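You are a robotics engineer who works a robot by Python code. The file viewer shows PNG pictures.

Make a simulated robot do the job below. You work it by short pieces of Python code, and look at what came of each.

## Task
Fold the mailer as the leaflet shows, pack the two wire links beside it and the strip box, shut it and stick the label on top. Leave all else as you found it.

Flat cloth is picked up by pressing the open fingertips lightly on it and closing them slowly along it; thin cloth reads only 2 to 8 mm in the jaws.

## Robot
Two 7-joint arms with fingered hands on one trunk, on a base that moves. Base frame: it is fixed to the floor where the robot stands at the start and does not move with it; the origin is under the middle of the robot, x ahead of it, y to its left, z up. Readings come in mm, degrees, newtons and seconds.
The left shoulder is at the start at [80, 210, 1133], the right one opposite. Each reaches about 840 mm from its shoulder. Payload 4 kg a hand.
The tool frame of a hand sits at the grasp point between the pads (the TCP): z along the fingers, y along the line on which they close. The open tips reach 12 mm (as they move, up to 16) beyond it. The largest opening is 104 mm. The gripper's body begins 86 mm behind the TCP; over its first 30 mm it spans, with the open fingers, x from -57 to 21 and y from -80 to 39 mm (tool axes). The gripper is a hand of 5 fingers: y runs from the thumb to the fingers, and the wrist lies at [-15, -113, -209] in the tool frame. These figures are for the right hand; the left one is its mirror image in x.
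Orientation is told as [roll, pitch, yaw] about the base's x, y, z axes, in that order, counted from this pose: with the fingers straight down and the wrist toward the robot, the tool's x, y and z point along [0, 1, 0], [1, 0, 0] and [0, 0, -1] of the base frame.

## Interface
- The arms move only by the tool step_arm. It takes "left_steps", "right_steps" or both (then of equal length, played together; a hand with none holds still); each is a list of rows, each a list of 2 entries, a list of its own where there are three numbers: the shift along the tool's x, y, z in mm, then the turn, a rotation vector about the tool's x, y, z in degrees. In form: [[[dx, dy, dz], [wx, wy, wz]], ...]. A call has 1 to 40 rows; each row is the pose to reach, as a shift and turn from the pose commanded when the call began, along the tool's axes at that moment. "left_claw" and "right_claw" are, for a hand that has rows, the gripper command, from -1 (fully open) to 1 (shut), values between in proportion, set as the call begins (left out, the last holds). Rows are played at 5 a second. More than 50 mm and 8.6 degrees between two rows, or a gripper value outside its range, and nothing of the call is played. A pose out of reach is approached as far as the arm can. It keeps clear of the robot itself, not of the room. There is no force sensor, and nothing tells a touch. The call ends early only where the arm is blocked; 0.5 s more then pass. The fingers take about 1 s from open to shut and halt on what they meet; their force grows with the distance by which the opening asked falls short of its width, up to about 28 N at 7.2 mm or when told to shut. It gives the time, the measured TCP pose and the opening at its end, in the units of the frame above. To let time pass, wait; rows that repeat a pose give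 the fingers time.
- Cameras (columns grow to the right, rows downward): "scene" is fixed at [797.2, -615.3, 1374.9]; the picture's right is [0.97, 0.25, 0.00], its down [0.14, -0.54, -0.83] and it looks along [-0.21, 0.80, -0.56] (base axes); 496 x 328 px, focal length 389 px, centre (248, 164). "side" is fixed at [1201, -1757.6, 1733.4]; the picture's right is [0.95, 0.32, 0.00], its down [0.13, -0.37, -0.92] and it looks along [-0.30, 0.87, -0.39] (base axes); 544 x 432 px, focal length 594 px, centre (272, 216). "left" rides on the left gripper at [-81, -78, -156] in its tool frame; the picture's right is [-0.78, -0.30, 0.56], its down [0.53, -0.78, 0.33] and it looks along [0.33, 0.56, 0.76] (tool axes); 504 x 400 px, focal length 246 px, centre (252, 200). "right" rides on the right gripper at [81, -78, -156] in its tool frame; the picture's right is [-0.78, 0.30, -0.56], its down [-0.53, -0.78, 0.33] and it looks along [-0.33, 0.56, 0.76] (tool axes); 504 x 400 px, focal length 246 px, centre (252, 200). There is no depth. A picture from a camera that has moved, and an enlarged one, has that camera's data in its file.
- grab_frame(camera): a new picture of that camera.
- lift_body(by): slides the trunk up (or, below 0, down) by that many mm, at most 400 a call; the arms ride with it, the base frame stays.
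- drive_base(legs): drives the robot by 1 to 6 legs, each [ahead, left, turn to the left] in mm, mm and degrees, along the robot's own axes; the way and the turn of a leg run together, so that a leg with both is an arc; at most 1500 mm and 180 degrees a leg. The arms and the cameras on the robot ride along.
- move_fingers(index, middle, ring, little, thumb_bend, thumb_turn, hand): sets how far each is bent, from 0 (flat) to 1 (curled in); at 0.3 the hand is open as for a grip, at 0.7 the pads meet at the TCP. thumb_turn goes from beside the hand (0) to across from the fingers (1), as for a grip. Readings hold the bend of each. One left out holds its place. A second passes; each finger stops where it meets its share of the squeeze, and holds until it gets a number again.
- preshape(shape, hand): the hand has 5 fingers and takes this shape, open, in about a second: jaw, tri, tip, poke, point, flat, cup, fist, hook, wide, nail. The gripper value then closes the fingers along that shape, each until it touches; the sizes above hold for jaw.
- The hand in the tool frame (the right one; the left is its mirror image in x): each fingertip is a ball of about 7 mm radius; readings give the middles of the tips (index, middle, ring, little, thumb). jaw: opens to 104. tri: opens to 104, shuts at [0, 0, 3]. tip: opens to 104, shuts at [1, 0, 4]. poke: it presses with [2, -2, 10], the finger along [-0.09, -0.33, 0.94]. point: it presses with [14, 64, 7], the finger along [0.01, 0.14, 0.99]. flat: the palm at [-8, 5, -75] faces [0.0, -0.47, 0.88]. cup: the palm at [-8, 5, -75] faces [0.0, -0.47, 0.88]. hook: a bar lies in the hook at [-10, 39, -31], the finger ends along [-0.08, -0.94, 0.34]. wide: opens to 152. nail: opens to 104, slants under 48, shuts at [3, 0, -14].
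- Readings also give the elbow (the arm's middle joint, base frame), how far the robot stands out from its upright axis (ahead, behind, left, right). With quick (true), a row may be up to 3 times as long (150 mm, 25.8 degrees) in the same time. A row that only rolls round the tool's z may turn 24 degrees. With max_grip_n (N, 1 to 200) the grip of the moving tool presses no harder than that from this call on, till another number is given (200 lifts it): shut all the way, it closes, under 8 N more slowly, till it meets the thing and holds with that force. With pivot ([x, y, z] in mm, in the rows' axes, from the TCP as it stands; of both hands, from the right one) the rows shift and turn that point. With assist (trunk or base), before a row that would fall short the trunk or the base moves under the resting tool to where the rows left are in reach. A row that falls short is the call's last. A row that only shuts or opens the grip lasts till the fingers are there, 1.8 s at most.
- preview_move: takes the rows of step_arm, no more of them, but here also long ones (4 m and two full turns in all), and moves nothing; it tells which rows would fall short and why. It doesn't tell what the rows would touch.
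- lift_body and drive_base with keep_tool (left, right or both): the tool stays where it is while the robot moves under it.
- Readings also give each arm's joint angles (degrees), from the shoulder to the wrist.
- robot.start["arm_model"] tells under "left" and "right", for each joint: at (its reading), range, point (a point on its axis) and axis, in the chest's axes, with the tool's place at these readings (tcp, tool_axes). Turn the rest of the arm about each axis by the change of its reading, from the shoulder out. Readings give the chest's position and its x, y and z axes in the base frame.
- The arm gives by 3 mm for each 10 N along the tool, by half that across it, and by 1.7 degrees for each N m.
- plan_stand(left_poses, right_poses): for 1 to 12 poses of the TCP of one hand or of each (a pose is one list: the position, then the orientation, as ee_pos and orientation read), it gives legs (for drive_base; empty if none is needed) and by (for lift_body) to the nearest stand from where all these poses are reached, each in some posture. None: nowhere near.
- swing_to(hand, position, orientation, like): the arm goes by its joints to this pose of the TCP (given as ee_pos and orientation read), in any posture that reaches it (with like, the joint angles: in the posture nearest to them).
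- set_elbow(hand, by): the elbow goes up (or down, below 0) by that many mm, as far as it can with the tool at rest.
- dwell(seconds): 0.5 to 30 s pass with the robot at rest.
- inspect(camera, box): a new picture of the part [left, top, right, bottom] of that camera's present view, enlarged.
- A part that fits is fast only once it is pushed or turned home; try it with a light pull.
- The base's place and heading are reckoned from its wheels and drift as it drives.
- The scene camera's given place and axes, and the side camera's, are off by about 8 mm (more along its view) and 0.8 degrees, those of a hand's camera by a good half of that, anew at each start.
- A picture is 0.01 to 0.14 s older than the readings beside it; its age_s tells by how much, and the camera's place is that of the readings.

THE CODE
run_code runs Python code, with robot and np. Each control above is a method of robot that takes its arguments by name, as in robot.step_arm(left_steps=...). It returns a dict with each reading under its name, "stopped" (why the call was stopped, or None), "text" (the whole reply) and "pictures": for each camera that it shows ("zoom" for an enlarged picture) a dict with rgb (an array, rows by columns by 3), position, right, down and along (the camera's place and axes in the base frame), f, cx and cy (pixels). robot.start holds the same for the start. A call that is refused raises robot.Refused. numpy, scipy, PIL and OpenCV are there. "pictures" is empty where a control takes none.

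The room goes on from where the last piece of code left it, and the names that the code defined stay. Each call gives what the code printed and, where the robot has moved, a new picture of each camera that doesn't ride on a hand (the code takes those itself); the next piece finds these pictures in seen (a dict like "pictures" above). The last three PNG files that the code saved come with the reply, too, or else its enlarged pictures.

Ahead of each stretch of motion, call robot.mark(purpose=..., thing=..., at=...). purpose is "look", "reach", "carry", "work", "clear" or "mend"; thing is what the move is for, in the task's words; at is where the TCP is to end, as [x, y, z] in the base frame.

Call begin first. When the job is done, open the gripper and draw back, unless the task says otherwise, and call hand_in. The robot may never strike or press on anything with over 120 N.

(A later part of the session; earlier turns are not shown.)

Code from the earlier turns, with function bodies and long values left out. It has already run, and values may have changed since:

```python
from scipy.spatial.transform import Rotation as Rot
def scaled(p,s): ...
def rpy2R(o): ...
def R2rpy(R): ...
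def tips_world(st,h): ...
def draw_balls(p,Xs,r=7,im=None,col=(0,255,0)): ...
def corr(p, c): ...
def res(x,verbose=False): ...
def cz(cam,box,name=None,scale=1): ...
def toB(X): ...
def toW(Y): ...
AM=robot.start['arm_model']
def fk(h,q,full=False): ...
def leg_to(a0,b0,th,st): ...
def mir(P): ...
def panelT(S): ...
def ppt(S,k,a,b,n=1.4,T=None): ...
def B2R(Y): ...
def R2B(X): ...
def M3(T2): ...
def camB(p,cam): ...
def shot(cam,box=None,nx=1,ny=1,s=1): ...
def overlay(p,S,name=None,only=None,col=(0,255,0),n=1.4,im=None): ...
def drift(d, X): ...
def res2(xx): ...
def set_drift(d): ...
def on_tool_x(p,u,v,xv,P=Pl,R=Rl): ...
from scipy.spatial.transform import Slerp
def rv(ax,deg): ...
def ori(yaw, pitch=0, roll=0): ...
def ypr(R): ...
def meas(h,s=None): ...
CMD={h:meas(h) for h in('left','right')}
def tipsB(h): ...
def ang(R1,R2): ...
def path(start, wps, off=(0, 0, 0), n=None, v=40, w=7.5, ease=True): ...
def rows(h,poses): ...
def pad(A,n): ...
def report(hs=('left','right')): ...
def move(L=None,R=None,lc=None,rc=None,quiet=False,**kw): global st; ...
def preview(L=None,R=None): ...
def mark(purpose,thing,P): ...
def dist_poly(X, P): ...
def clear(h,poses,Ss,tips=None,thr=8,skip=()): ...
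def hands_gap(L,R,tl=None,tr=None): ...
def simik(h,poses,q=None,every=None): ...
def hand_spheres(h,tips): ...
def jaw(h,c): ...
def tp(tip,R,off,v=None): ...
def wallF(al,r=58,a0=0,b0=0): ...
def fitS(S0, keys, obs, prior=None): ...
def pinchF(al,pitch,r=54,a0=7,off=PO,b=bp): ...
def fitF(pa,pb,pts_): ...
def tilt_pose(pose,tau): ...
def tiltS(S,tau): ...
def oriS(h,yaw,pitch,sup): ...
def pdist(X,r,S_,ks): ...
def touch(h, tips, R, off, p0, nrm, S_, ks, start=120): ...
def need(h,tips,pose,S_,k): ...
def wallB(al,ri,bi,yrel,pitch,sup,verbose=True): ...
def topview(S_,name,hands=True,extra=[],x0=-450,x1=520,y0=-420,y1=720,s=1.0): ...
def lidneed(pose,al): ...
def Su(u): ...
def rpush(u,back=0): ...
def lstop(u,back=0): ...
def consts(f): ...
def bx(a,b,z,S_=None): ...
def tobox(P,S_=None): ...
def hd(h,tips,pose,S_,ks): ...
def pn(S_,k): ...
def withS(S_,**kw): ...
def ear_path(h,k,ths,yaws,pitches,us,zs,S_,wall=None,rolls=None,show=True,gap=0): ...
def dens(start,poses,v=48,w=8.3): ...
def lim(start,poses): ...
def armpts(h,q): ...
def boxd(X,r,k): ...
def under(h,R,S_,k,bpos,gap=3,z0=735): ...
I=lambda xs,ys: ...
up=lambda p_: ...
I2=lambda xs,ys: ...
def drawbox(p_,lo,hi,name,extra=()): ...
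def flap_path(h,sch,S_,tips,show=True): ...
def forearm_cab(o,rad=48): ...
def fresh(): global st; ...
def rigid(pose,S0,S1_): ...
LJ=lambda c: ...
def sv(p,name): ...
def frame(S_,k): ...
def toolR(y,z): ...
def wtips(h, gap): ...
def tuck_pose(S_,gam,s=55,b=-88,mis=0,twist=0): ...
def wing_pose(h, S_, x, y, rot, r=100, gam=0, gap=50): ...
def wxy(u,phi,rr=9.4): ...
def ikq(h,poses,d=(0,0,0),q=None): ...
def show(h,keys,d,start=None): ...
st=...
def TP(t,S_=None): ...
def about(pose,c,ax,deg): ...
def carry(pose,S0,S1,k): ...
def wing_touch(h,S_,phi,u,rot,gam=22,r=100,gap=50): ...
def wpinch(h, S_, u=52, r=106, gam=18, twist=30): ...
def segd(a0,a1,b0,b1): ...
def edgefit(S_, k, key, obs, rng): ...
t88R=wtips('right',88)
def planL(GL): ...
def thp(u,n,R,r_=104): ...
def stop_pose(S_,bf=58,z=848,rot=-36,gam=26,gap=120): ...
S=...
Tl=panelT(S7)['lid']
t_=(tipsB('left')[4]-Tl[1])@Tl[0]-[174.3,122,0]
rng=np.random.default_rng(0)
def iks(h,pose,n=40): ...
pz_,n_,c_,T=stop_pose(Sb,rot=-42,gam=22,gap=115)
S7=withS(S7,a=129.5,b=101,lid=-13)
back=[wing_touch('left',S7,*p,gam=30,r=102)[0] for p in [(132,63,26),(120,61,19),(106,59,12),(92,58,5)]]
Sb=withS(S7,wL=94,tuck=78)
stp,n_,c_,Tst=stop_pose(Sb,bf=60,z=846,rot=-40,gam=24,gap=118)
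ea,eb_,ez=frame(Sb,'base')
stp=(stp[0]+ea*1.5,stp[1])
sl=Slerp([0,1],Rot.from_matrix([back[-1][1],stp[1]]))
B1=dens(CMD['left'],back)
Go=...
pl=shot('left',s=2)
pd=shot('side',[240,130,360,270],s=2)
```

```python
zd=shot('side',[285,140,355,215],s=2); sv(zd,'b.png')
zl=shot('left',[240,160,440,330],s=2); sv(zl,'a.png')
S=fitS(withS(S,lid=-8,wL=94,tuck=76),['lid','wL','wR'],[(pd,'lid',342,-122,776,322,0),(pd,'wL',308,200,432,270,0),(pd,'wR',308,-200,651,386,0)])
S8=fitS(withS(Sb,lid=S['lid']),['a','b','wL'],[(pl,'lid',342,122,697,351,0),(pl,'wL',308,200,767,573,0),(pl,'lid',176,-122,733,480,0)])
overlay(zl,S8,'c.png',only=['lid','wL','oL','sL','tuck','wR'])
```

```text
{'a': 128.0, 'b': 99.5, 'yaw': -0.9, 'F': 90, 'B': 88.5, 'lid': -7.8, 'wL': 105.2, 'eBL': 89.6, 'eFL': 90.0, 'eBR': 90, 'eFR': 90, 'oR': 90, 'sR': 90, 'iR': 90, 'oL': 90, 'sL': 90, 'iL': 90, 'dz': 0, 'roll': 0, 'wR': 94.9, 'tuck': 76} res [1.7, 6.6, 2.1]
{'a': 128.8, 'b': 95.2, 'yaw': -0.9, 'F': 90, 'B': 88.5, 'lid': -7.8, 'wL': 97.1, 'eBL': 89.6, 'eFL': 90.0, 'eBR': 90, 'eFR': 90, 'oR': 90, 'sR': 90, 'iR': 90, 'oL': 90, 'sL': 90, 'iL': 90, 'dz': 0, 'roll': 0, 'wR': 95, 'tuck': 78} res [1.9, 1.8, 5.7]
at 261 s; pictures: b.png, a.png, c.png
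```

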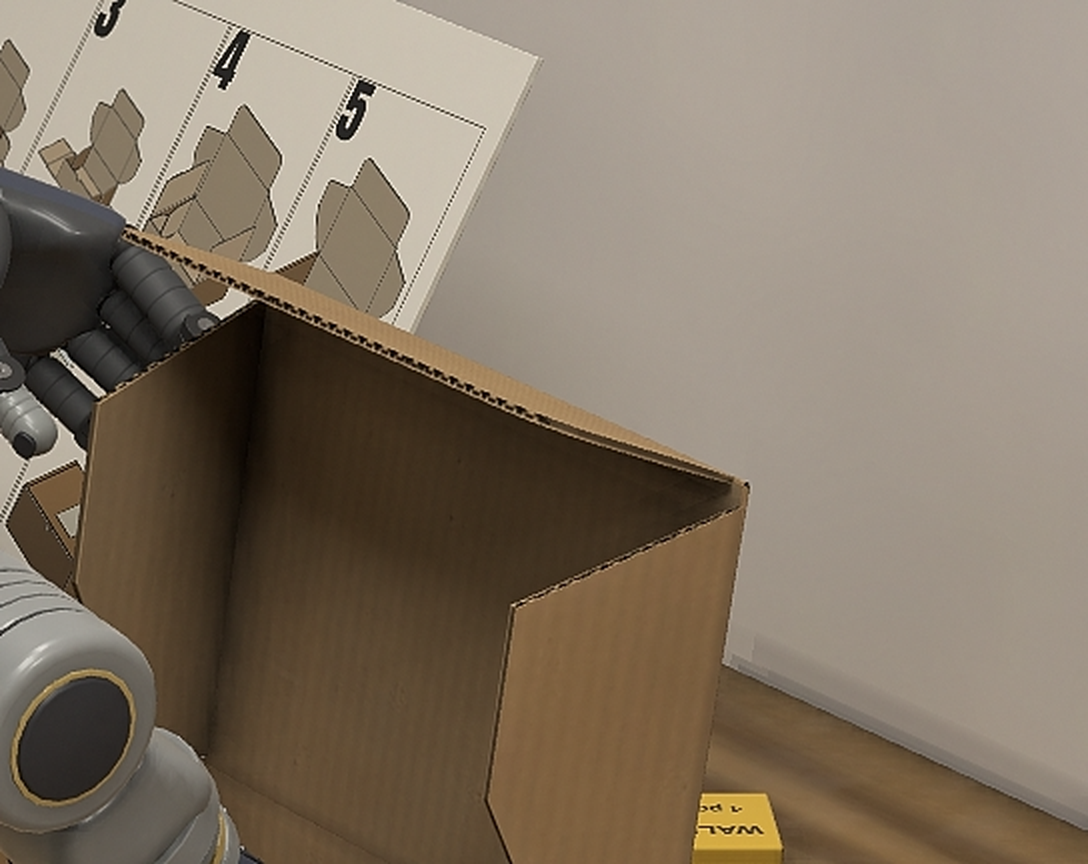

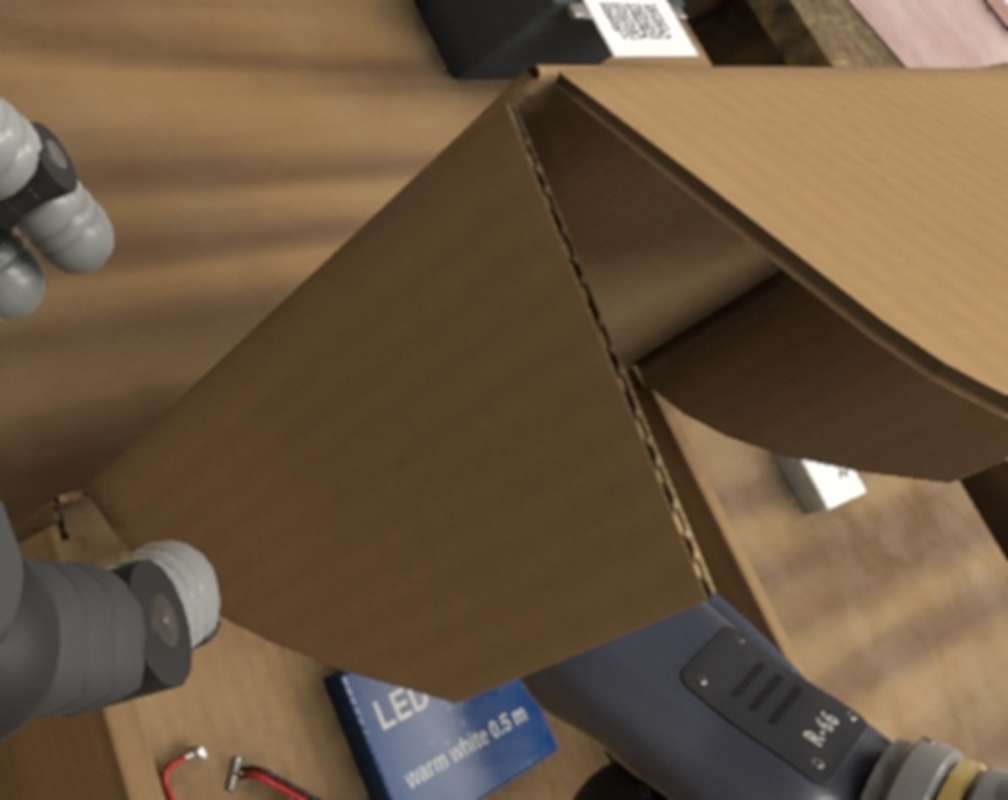

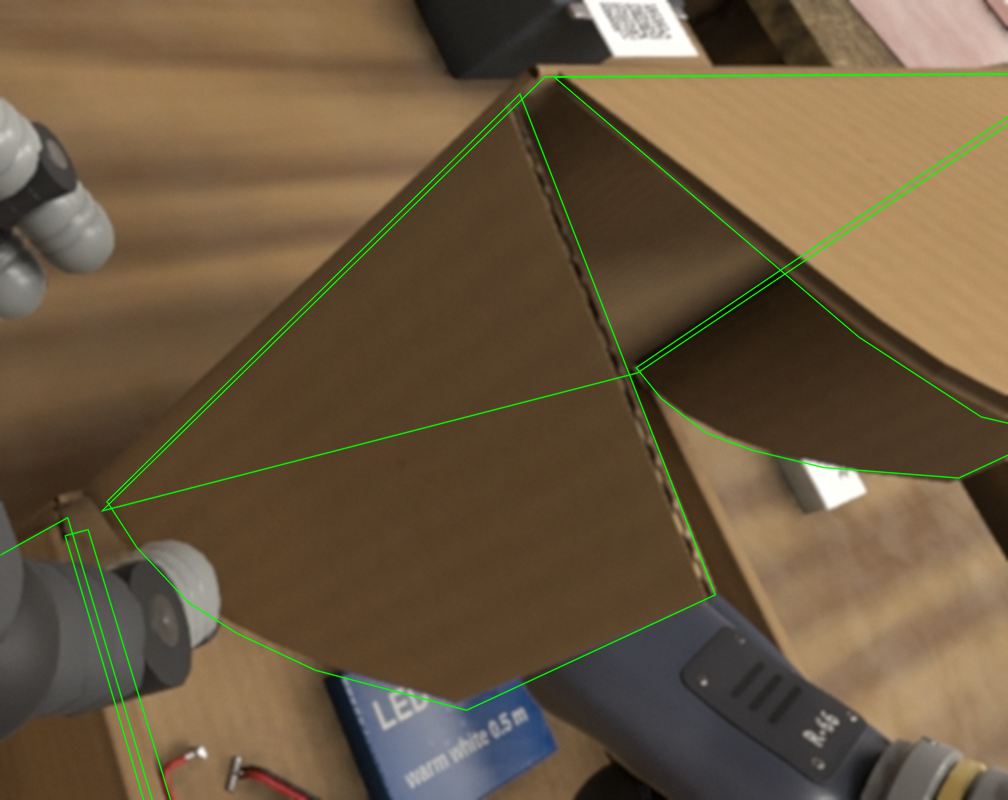

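```python
Sb=withS(S8,a=129.5,b=98.5,wL=98,tuck=76)
stp,n_,c_,Tst=stop_pose(Sb,bf=58,z=846,rot=-41,gam=24,gap=118)
ea,eb_,ez=frame(Sb,'base'); stp=(stp[0]+ea*1.5,stp[1])
sl=Slerp([0,1],Rot.from_matrix([CMD['left'][1],stp[1]]))
Go=path(CMD['left'],[(bx(85,205,935,Sb),sl(0.55).as_matrix(),32),(stp[0]+eb_*58+ea*16+ez*10,stp[1],32),(stp[0]+eb_*14+ea*9,stp[1],28),stp+(10,)])
clear('left',Go,Sb,tips=Tst,thr=20)
t50=wtips('right',50); thR=t50[4]
def close_pose(S_,th_,phi,s,pitch,b=46):
    Sx=withS(S_,lid=th_+90-S_['B'],tuck=phi);R=ori(S_['yaw'],pitch)
    return (ppt(Sx,'tuck',342+s,b,-9.4)-R@thR,R),Sx
nmR,CR,rR=hand_spheres('right',t50); fsR=np.array([not n.startswith('thumb') for n in nmR])
th0=Sb['lid']+Sb['B']-90
profK=[(th0,76,45,18),(th0,88,45,17),(th0+1,98,45,16),(th0+6,103,45,15),(5,104,45,13),(14,104,45,11),(23,104,44,9),(32,105,44,7),(41,106,43,6),(49,107,43,5),(56,108,42,5),(62,108,42,10),(68,107,42,14)]
K=[close_pose(Sb,*p) for p in profK]
for (pz_,Sx),p in zip(K,profK):
    X=pz_[0]+CR@pz_[1].T;tip=tobox(ppt(Sx,'tuck',422,0,-1.4),Sb)
    print(np.round(p,1).tolist(),'TCP',np.round(tobox(pz_[0],Sb)).tolist(),'fing-lid',round(pdist(X[fsR],rR[fsR],Sx,['lid','tuck']),1),'thumb',round(pdist(X[~fsR],rR[~fsR],Sx,['tuck']),1),'F',round(pdist(X,rR,Sx,['F']),1),'tucktip',np.round(tip[[0,2]]).tolist())
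mR=meas('right');R0_=(mR[0]+[0,0,4],mR[1]);k0=K[0][0];nT=-frame(K[0][1],'tuck')[2]
slR=Slerp([0,1],Rot.from_matrix([R0_[1],k0[1]]))
Up=[R0_]+path(R0_,[(R0_[0]+[-1,0,40],R0_[1],30),(bx(-12,-18,900,Sb),slR(0.2).as_matrix(),45),(bx(-32,15,1020,Sb),slR(0.7).as_matrix(),45),(bx(-5,40,1100,Sb),k0[1],42),(bx(70,46,1106,Sb),k0[1],38),(k0[0]+nT*10,k0[1],24)])
clear('right',Up[1:4],Sb,tips=t88R,thr=20,skip=('base','table'));clear('right',Up[4:],Sb,tips=t50,thr=25)
o=simik('right',Up+[k[0] for k in K],every=3); print(len(Up),len(Go))
n=max(len(Up),len(Go));hands_gap(pad(Go,n),pad(Up,n),Tst,t50);hands_gap([stp]*len(K),[k[0] for k in K],Tst,t50)
preview(L=Go,R=Up+[k[0] for k in K])
```

```text
left near: {'B': (1.5, 'index_tip', 8), 'lid': (10.5, 'index', 8), 'wL': (15.2, 'index', 8), 'eBL': (9.6, 'thumb_tip', 8), 'eFL': (9.3, 'thumb_tip', 8), 'oL': (5.3, 'thumb_tip', 8), 'iL': (12.3, 'thumb_tip', 8)}
[-9.3, 76.0, 45.0, 18.0] TCP [109.0, 46.0, 1074.0] fing-lid 43.4 thumb 0.5 F 244.6 tucktip [43.0, 1068.0]
[-9.3, 88.0, 45.0, 17.0] TCP [104.0, 46.0, 1065.0] fing-lid 33.1 thumb 0.4 F 235.2 tucktip [38.0, 1052.0]
[-8.3, 98.0, 45.0, 16.0] TCP [99.0, 46.0, 1057.0] fing-lid 24.0 thumb 0.5 F 225.5 tucktip [33.0, 1037.0]
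[-3.3, 103.0, 45.0, 15.0] TCP [84.0, 46.0, 1050.0] fing-lid 16.7 thumb 0.5 F 210.5 tucktip [19.0, 1025.0]
[5, 104, 45, 13] TCP [60.0, 46.0, 1041.0] fing-lid 11.4 thumb 0.4 F 189.9 tucktip [-2.0, 1012.0]
[14, 104, 45, 11] TCP [36.0, 46.0, 1028.0] fing-lid 10.7 thumb 0.5 F 167.0 tucktip [-23.0, 996.0]
[23, 104, 44, 9] TCP [15.0, 46.0, 1013.0] fing-lid 9.6 thumb 0.4 F 143.9 tucktip [-41.0, 977.0]
[32, 105, 44, 7] TCP [-5.0, 46.0, 993.0] fing-lid 5.3 thumb 0.5 F 118.6 tucktip [-56.0, 954.0]
[41, 106, 43, 6] TCP [-20.0, 46.0, 971.0] fing-lid 0.5 thumb 0.5 F 93.6 tucktip [-66.0, 929.0]
[49, 107, 43, 5] TCP [-31.0, 46.0, 950.0] fing-lid -6.1 thumb 0.5 F 70.1 tucktip [-72.0, 907.0]
[56, 108, 42, 5] TCP [-38.0, 46.0, 931.0] fing-lid -7.0 thumb 0.5 F 50.3 tucktip [-74.0, 886.0]
[62, 108, 42, 10] TCP [-44.0, 46.0, 917.0] fing-lid -7.0 thumb 0.5 F 32.6 tucktip [-75.0, 869.0]
[68, 107, 42, 14] TCP [-48.0, 46.0, 902.0] fing-lid -6.6 thumb 0.5 F 15.0 tucktip [-75.0, 852.0]
right near: {'B': (18.2, 'ring', 0), 'lid': (19.2, 'middle', 0)}
right near: {'tuck': (10.5, 'thumb_tip', 9)}
right 0 q [-20.0, -1.0, -1.0, 81.0, 8.0, -43.0, -13.0] elb [-282.    35.5 1035.8] wr [  17.    40.7 1004.3] e 0.0
right 3 q [-21.0, -5.0, -2.0, 102.0, 3.0, -56.0, -6.0] elb [-302.3   34.5 1038.3] wr [  -7.6   49.4 1096.1] e 0.0
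right 6 q [-25.0, -7.0, -9.0, 122.0, -10.0, -68.0, 10.0] elb [-309.8   28.  1039.6] wr [ -55.3   88.6 1187.8] e 0.0
right 9 q [-30.0, 12.0, -14.0, 124.0, -18.0, -84.0, 19.0] elb [-213.9   38.1 1037.8] wr [ -39.2  127.6 1265.6] e 0.0
right 12 q [-27.0, 25.0, -12.0, 105.0, -13.0, -78.0, 18.0] elb [-147.1   46.2 1055.6] wr [  54.2  131.  1262.1] e 0.0
right 15 q [-27.0, 23.0, -12.0, 101.0, -13.0, -72.0, 19.0] elb [-159.2   43.8 1051.1] wr [  64.5  130.6 1232.2] e 0.0
right 18 q [-28.0, 16.0, -12.0, 107.0, -14.0, -75.0, 20.0] elb [-192.6   40.2 1041.7] wr [  32.4  131.1 1219.2] e 0.0
right 21 q [-29.0, 4.0, -13.0, 112.0, -15.0, -76.0, 22.0] elb [-252.2   31.8 1034.8] wr [ -12.7  131.8 1186.5] e 0.0
right 24 q [-29.0, -6.0, -14.0, 109.0, -18.0, -65.0, 25.0] elb [-304.7   23.4 1038.9] wr [ -39.5  132.2 1129.6] e 0.0
right 26 q [-29.0, -16.0, -15.0, 106.0, -30.0, -46.0, 35.0] elb [-354.3   14.4 1051.9] wr [ -79.1  132.8 1077.5] e 0.0
14 9
hands (170.1, 'index_tip', 'index_tip', 4)
hands (102.6, 'thumb_tip', 'index_tip', 12)
every row is in reach
left fingertips at the last pose, as now bent (base frame): [[590.0, 230.0, 845.0], [588.0, 237.0, 830.0], [586.0, 247.0, 817.0], [584.0, 264.0, 807.0], [526.0, 219.0, 840.0]]
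right fingertips at the last pose, as now bent (base frame): [[571.0, 157.0, 910.0], [585.0, 147.0, 910.0], [597.0, 136.0, 914.0], [608.0, 124.0, 929.0], [516.0, 73.0, 886.0]]
at 261 s; pictures: scene, side
```

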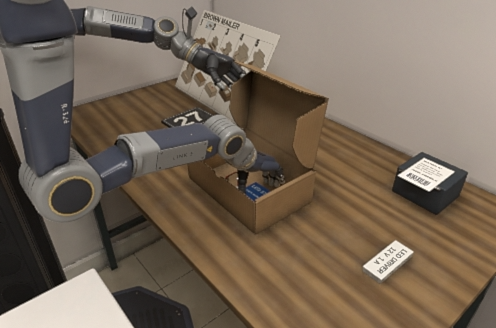

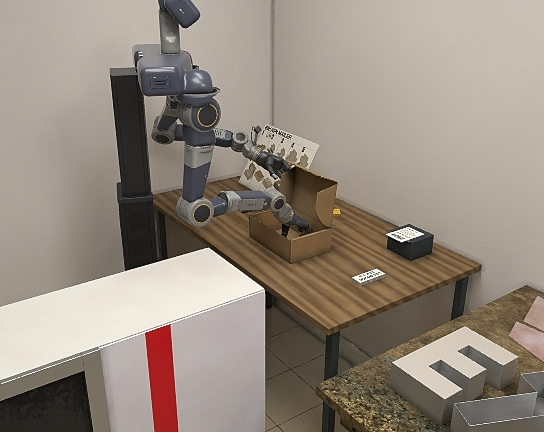

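```python
k0=close_pose(Sb,th0,76,45,8)[0]
slR=Slerp([0,1],Rot.from_matrix([R0_[1],k0[1]]))
Up=[R0_]+path(R0_,[(R0_[0]+[-1,0,40],R0_[1],30),(bx(-12,-18,900,Sb),slR(0.2).as_matrix(),45),(bx(-30,15,1020,Sb),slR(0.7).as_matrix(),45),(bx(-5,40,1098,Sb),k0[1],42),(bx(70,46,1102,Sb),k0[1],38),(k0[0]+nT*11,k0[1],24)])
clear('right',Up[4:],Sb,tips=t50,thr=25)
n=max(len(Up),len(Go));Lq=pad(Go,n);Rq=pad(Up,n)
mark('reach','mailer lid',k0[0])
ok=move(L=Lq[:4],R=Rq[:4],lc=1-2*118/152,quiet=True)
ok=ok and move(L=Lq[4:],R=Rq[4:],rc=0.345)
pl=shot('left',s=2); overlay(pl,Sb,'a.png',only=['lid','wL','oL','sL','B'])
pr=shot('right',s=2); overlay(pr,Sb,'b.png',only=['lid','tuck','sL','sR','F'])
pd=shot('side',[230,110,380,270],s=2); overlay(pd,withS(S,wL=98),'c.png',only=['lid','wR','wL','oR','F','tuck']); print(st['left_fingertips'],st['right_fingertips'])
```

```text
right near: {'tuck': (11.5, 'thumb_tip', 9)}
left P [207.8 284.1 878.1] ypr [-31.3  -5.1 -65.6] err [25.  80.5 36.2] 6.3 gap 119.0 q [-106.0, -35.0, 90.0, 53.0, 120.0, -67.0, -38.0] elbow [ -27.6  580.2 1088.6]
right P [110.8  87.9 932.7] ypr [ 6.3  3.4 -0.3] err [-134.3  -54.8 -146.1] 8.6 gap 49.8 q [-22.0, -4.0, -4.0, 109.0, -0.0, -64.0, -1.0] elbow [-302.3   29.5 1038.4]
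t 264.9 stopped None chest z 1336.4
[[-6.5, 66.1, -2.5], [10.8, 65.6, 0.0], [27.5, 67.0, -4.4], [42.9, 61.4, -22.2], [0.3, -66.2, -3.0]] [[5.7, 32.6, 5.3], [-11.6, 32.3, 3.2], [-27.3, 33.0, 0.5], [-42.7, 34.8, -12.4], [0.7, -32.5, 3.4]]
at 265 s; pictures: scene, side, a.png, b.png, c.png
```

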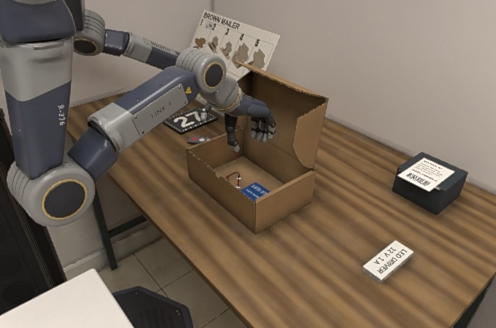

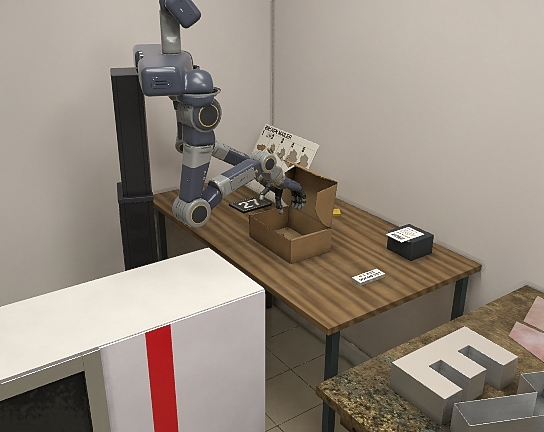

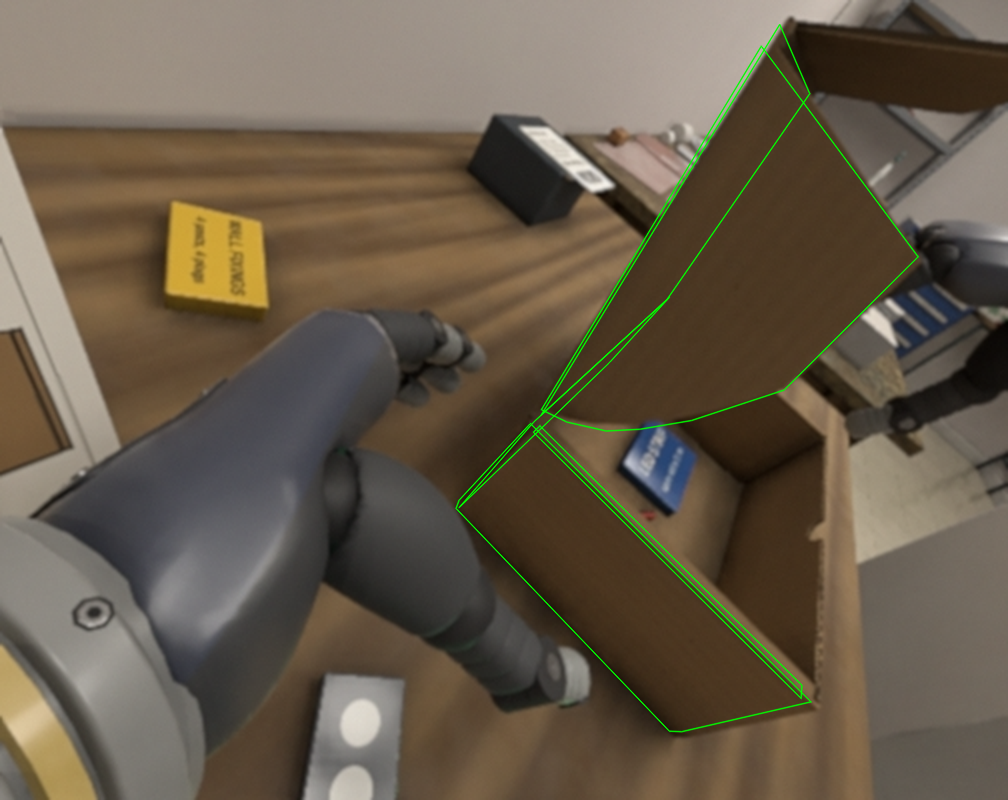

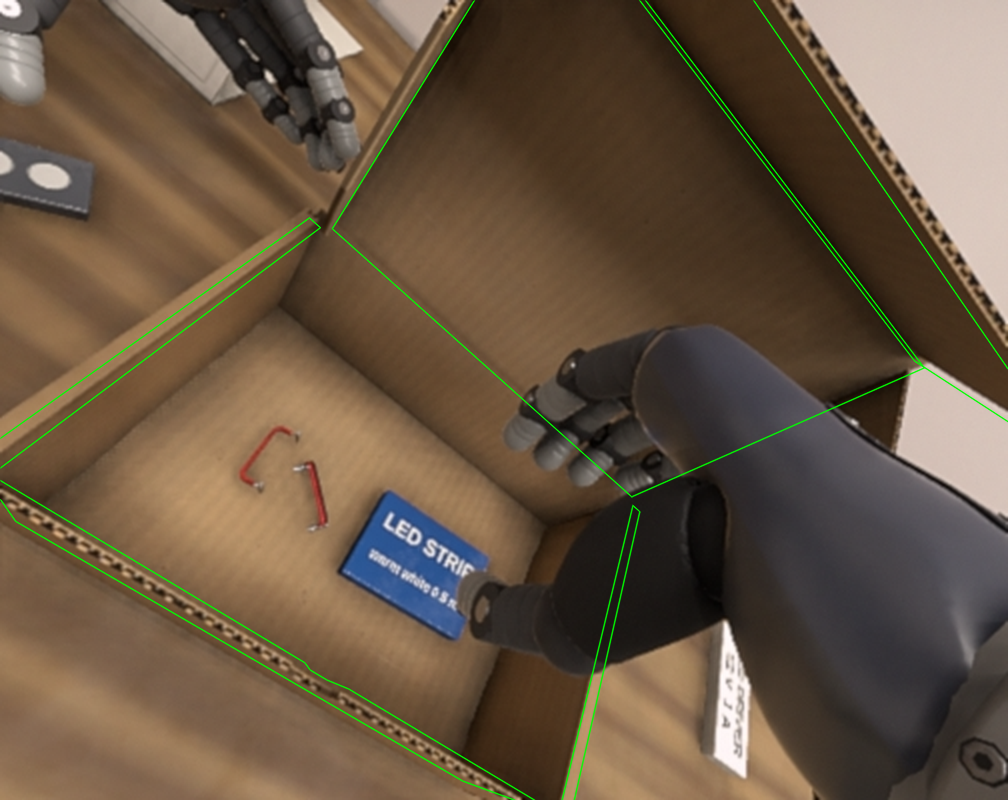

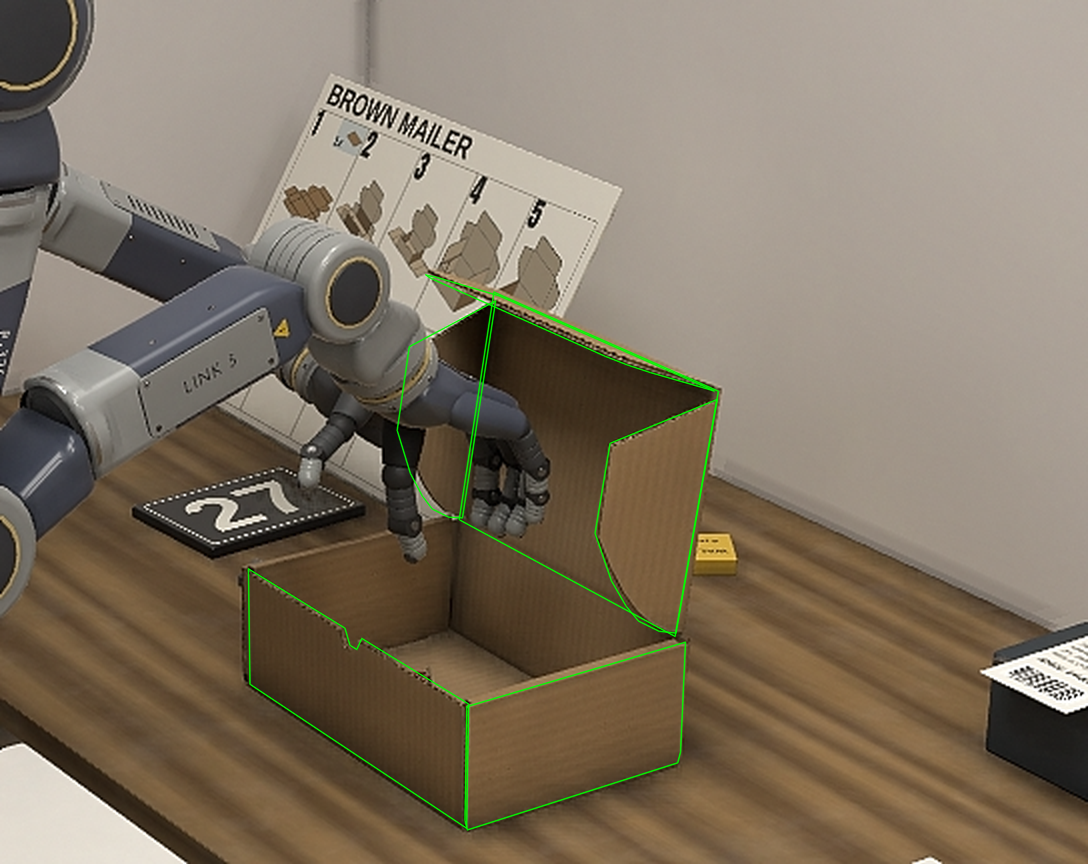

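```python
print(st['text'][:700])
CMD['left']=meas('left');CMD['right']=meas('right')
preview(L=[CMD['left']],R=[CMD['right']]); print(B2R(tipsB('left')[0]),B2R(tipsB('right')[0]))
TL=np.array(st['left_fingertips'])
def stop_pose2(S_,bf,z,rot,gam,T):
    ea,eb,ez=frame(S_,'base');c,s=np.cos(np.radians(rot)),np.sin(np.radians(rot))
    z0=-c*eb+s*ea;y0=c*ea+s*eb;R=toolR(y0,np.cos(np.radians(gam))*z0-np.sin(np.radians(gam))*ez)
    return touch('left',T,R,T[0],bx(88,bf,z,S_),ea,S_,['B'],start=40)
nmL,CL,rL=hand_spheres('left',TL)
for bf,rot,gam in ((95,-23,30),(95,-23,40),(90,-25,40),(85,-28,40),(85,-28,48),(100,-20,36),(92,-25,46)):
    pz_,n_,c_=stop_pose2(Sb,bf,842,rot,gam,TL);X=pz_[0]+CL@pz_[1].T
    o=ikq('left',path(CMD['left'],[pz_]));rgL=np.array(AM['left']['range'])
    print(bf,rot,gam,n_,np.round(tobox(c_,Sb)).tolist(),'oL',round(pdist(X,rL,Sb,['oL']),1),'lid',round(pdist(X,rL,Sb,['lid','wL']),1),'q',np.round(o[-1][0]).astype(int).tolist(),'wr',np.round(o[-1][2]).tolist(),round(max(x[3] for x in o),3))
```

```text
clock: 264.9
left_ee_pos: [506.7, 296.2, 878.1]
left_orientation: [-65.7, 2.1, 18.5]
left_finger_gap: 119.0
left_shape: wide
left_bend: [0.27, 0.27, 0.25, 0.23, 0.06, 0.98]
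left_fingertips: [[-6.5, 66.1, -2.5], [10.8, 65.6, 0.0], [27.5, 67.0, -4.4], [42.9, 61.4, -22.2], [0.3, -66.2, -3.0]]
left_joint angles: [-105.9, -34.9, 90.1, 53.1, 119.8, -66.9, -37.8]
left_elbow: [128.9, 276.9, 1088.6]
left hand out of reach, approached as far as the arm can: row 1 (row 1: joint 1 at its end (1 is at the shoulder); short by 17.0 mm and 3.0 degrees)
right_ee_pos: [609.9, 103.2, 932.7]
right_orientation: [-0.3, -3.4, 60.8]
right_finger_gap: 49.8
right_shape: wide
right_bend: [0.51, 0.51, 0.51, 0.51, 0.51,
every row is in reach
left fingertips at the last pose, as now bent (base frame): [[570.0, 315.0, 883.0], [567.0, 319.0, 867.0], [565.0, 329.0, 854.0], [552.0, 349.0, 847.0], [443.0, 276.0, 883.0]]
right fingertips at the last pose, as now bent (base frame): [[620.0, 134.0, 931.0], [635.0, 125.0, 931.0], [650.0, 118.0, 935.0], [664.0, 111.0, 947.0], [594.0, 75.0, 928.0]]
[569.7 316.9 882.6] [621.  134.7 929.3]
95 -23 30 index_tip [97.0, 95.0, 842.0] oL 1.9 lid 6.6 q [-81, -21, 69, 66, 107, -46, -38] wr [140.0, 438.0, 927.0] 0.001
95 -23 40 index [98.0, 134.0, 872.0] oL 1.3 lid 2.8 q [-81, -25, 62, 75, 96, -35, -27] wr [134.0, 422.0, 959.0] 0.001
90 -25 40 index [99.0, 129.0, 872.0] oL 2.1 lid 1.7 q [-84, -26, 65, 74, 97, -37, -28] wr [142.0, 420.0, 959.0] 0.001
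85 -28 40 index_tip [97.0, 85.0, 842.0] oL 3.2 lid 0.3 q [-89, -27, 69, 72, 99, -39, -30] wr [153.0, 420.0, 959.0] 0.001
85 -28 48 index_tip [97.0, 85.0, 842.0] oL 6.6 lid -3.7 q [-92, -31, 63, 79, 88, -30, -17] wr [145.0, 404.0, 981.0] 0.001
100 -20 36 index [98.0, 134.0, 865.0] oL 0.3 lid 4.2 q [-73, -23, 59, 74, 100, -37, -32] wr [124.0, 429.0, 946.0] 0.001
92 -25 46 index [97.0, 128.0, 875.0] oL 2.6 lid -0.9 q [-86, -30, 61, 79, 89, -30, -18] wr [136.0, 410.0, 976.0] 0.001
at 265 s; pictures: scene, side
```

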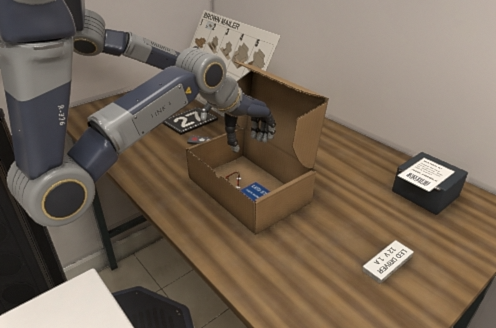

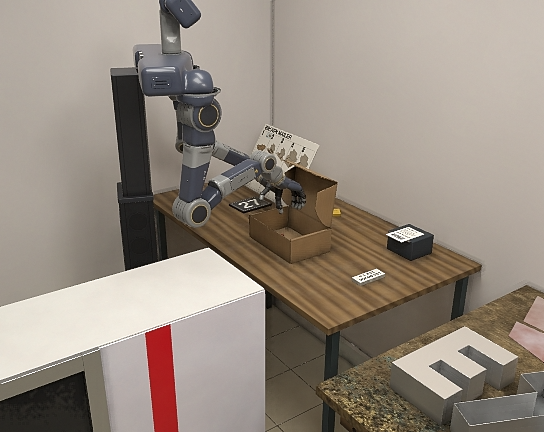

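```python
Sb=withS(Sb,a=129.5,b=100)
for bf,rot,gam in ((85,-30,28),(88,-28,28),(82,-31,30)):
    pz_,n_,c_=stop_pose2(Sb,bf,842,rot,gam,TL);X=pz_[0]+CL@pz_[1].T
    o=ikq('left',path(CMD['left'],[pz_]))
    print(bf,rot,gam,n_,np.round(tobox(c_,Sb)).tolist(),'oL',round(pdist(X,rL,Sb,['oL']),1),'lid',round(pdist(X,rL,Sb,['lid','wL']),1),'q',np.round(o[-1][0]).astype(int).tolist(),round(max(x[3] for x in o),3))
stp,n_,c_=stop_pose2(Sb,88,842,-28,28,TL); ea,eb_,ez=frame(Sb,'base'); stp=(stp[0]+ea*1.0,stp[1])
Go=path(CMD['left'],[(stp[0]+eb_*36+ea*11+ez*10,stp[1],20),(stp[0]+eb_*6+ea*5,stp[1],16),stp+(7,)])
clear('left',Go,Sb,tips=TL,thr=15); o=simik('left',Go,every=2)
BT=80
k0=close_pose(Sb,th0,76,45,8,b=BT)[0]
slR=Slerp([0,1],Rot.from_matrix([CMD['right'][1],k0[1]]))
Up=path(CMD['right'],[(bx(-30,30,1020,Sb),slR(0.6).as_matrix(),45),(bx(-5,66,1098,Sb),k0[1],42),(bx(70,BT,1102,Sb),k0[1],38),(k0[0]+nT*11,k0[1],24)])
clear('right',Up,Sb,tips=t50,thr=25); o2=simik('right',Up,every=4)
n=max(len(Up),len(Go));hands_gap(pad(Go,n),pad(Up,n),TL,t50)
if max(x[3] for x in o)<0.005 and min(x[0][0] for x in o)>-106.5:
    ok=move(L=Go,R=Up)
    pl=shot('left',s=2); overlay(pl,Sb,'a.png',only=['lid','wL','oL','sL','B'])
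    pr=shot('right',s=2); overlay(pr,Sb,'b.png',only=['lid','tuck','sL','sR','F'])
    pd=shot('side',[230,110,380,270],s=2); overlay(pd,withS(S,wL=98),'c.png',only=['lid','wR','wL','oR','F','tuck'])
```

```text
85 -30 28 index_tip [97.0, 85.0, 842.0] oL 5.5 lid 7.1 q [-98, -23, 82, 59, 113, -53, -41] 0.0
88 -28 28 index_tip [97.0, 88.0, 842.0] oL 4.5 lid 7.4 q [-94, -22, 79, 60, 111, -51, -41] 0.0
82 -31 30 index_tip [97.0, 82.0, 842.0] oL 5.9 lid 5.9 q [-99, -24, 81, 60, 111, -51, -40] 0.0
left near: {'B': (1.0, 'index_tip', 5), 'eBL': (5.8, 'index', 5), 'oL': (5.4, 'index', 5), 'lid': (8.2, 'index', 5), 'wL': (9.2, 'index', 5), 'eFL': (14.4, 'thumb_tip', 5), 'sL': (9.7, 'index', 5), 'iL': (11.0, 'index', 5)}
left 0 q [-101.0, -31.0, 87.0, 55.0, 117.0, -63.0, -39.0] elb [ -47.   574.  1080.1] wr [209.6 498.6 942.8] e 0.0
left 2 q [-93.0, -25.0, 81.0, 60.0, 112.0, -55.0, -41.0] elb [ -78.4  558.6 1066.3] wr [174.6 473.4 928. ] e 0.0
left 4 q [-96.0, -23.0, 82.0, 59.0, 112.0, -52.0, -41.0] elb [ -77.7  546.3 1060.9] wr [168.6 446.6 920.2] e 0.001
left 5 q [-94.0, -22.0, 80.0, 60.0, 111.0, -52.0, -41.0] elb [ -81.2  544.8 1059.9] wr [164.3 441.9 920.1] e 0.0
right near: {'tuck': (11.5, 'thumb_tip', 8)}
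right 0 q [-24.0, -3.0, -7.0, 115.0, -5.0, -71.0, 6.0] elb [-292.1   30.8 1038.4] wr [ -25.7   81.5 1168.4] e 0.0
right 4 q [-33.0, 22.0, -15.0, 117.0, -15.0, -98.0, 22.0] elb [-159.6   52.6 1052. ] wr [  -8.5  156.1 1290.5] e 0.0
right 8 q [-31.0, 35.0, -12.0, 92.0, -10.0, -84.0, 22.0] elb [-102.9   61.1 1078.5] wr [ 103.9  165.4 1270.2] e 0.0
hands (174.5, 'cam', 'thumb_tip', 8)
left P [169.9 218.4 835.3] ypr [-28.7  -0.4 -62. ] err [-1.  -0.7  0.2] 0.2 gap 119.0 q [-93.0, -22.0, 78.0, 61.0, 111.0, -51.0, -40.0] elbow [ -83.6  545.6 1061. ]
right P [ 245.2  177.1 1079.2] ypr [-1.2  8.1 -0.2] err [-0.5 -1.1  0.4] 0.3 gap 50.3 q [-33.0, 34.0, -10.0, 93.0, -11.0, -85.0, 21.0] elbow [-103.8   62.6 1076.1]
t 267.7 stopped None chest z 1336.9
at 268 s; pictures: scene, side, a.png, b.png, c.png
```

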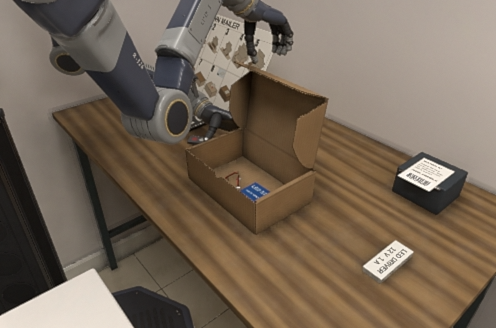

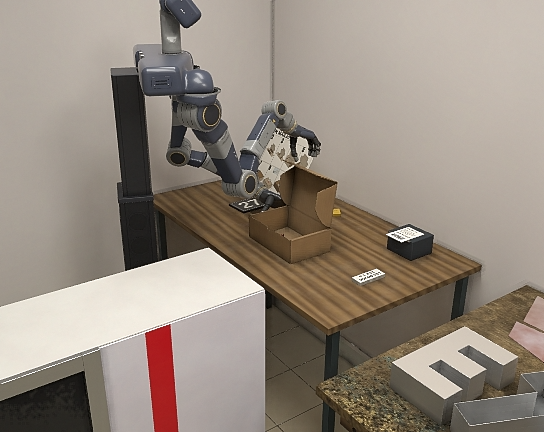

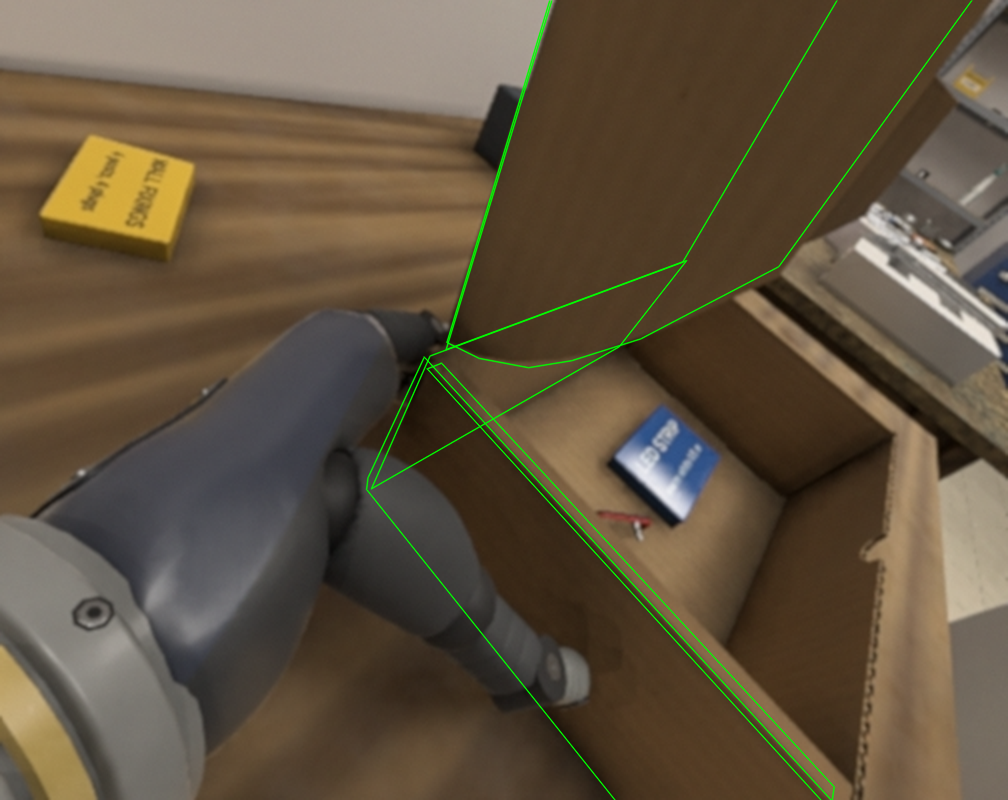

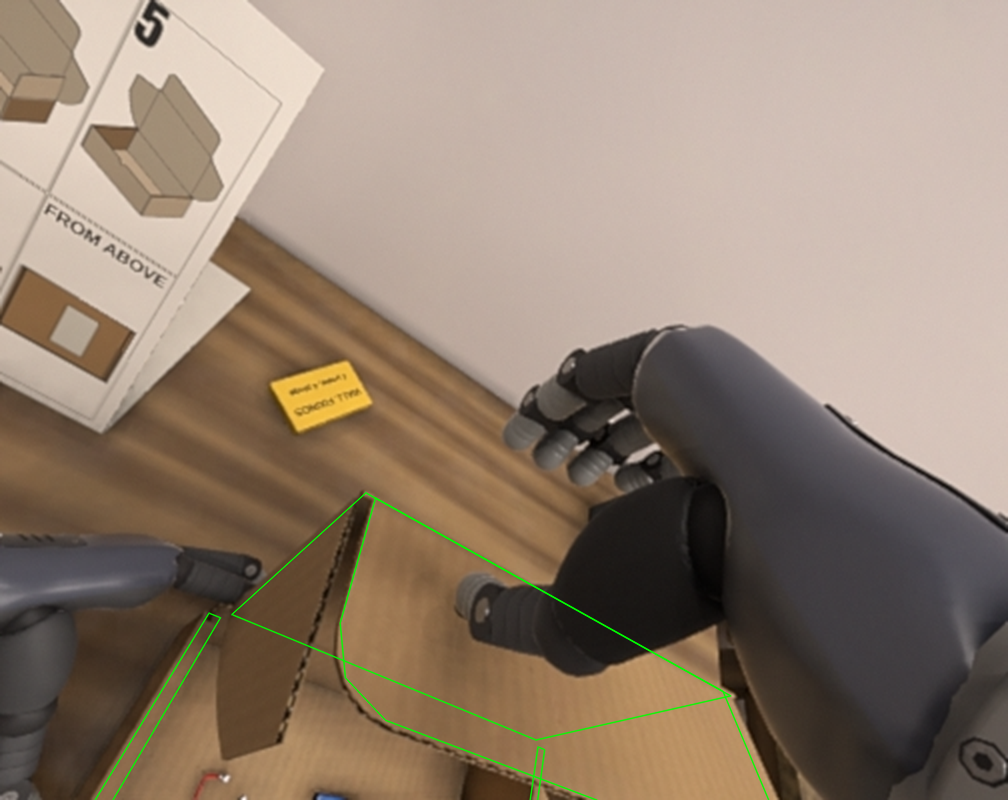

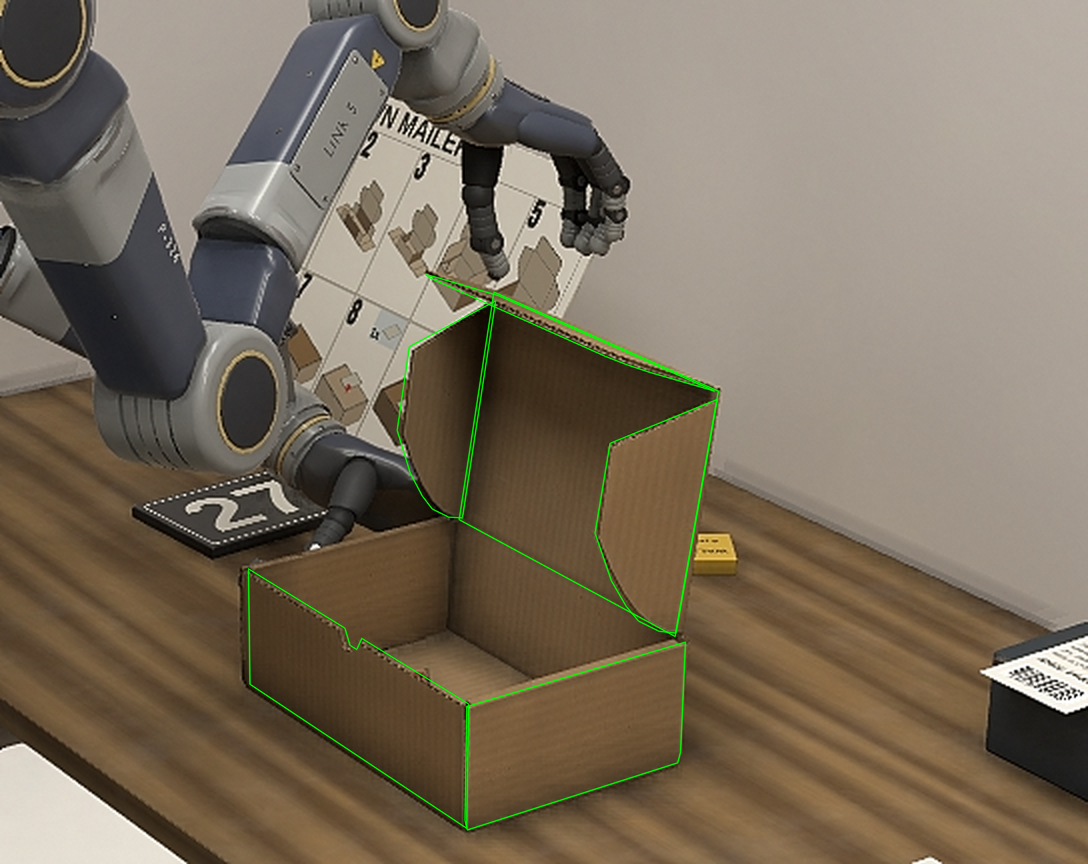

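```python
profK=[(th0,76,45,8),(th0,88,45,7),(th0+1,98,45,6),(th0+6,103,45,5),(5,104,45,4),(14,104,45,3),(23,104,44,2),(32,105,44,2)]
K=[close_pose(Sb,*p,b=BT) for p in profK]
for (pz_,Sx),p in zip(K,profK):
    X=pz_[0]+CR@pz_[1].T;print(round(pdist(X[fsR],rR[fsR],Sx,['lid','tuck']),1),end=' ')
hands_gap([stp]*len(K),[k[0] for k in K],TL,t50)
mark('work','mailer lid',close_pose(Sb,88,90,42,8,b=BT)[0][0])
ok=move(L=[CMD['left']],R=[k[0] for k in K])
Sx=K[-1][1]
pl=shot('left',s=2); overlay(pl,Sx,'a.png',only=['lid','wL','oL','sL','tuck'])
ps=shot('scene',[170,60,350,245],s=2.2); overlay(ps,withS(S,wL=98,lid=Sx['lid'],tuck=Sx['tuck']),'b.png',only=['lid','wR','oR','F','tuck'])
pd=shot('side',[240,150,350,270],s=2); overlay(pd,withS(S,wL=98,lid=Sx['lid'],tuck=Sx['tuck']),'c.png',only=['lid','wR','oR','F','tuck'])
```

```text
35.5 25.4 17.3 11.8 10.8 9.4 7.1 2.6 hands (133.3, 'palm', 'index_tip', 7)
left P [168.8 218.2 836.7] ypr [-28.7  -0.4 -62. ] err [-2.2 -0.9  1.6] 0.2 gap 119.0 q [-93.0, -22.0, 79.0, 61.0, 111.0, -51.0, -40.0] elbow [ -82.5  546.5 1059.3]
right P [126.2 180.7 992.4] ypr [-0.9  1.8  0. ] err [-0.5  0.6  2.6] 0.2 gap 52.8 q [-35.0, 11.0, -13.0, 107.0, -16.0, -84.0, 27.0] elbow [-215.2   40.6 1036.8]
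t 269.8 stopped None chest z 1337.2
at 270 s; pictures: scene, side, a.png, b.png, c.png
```

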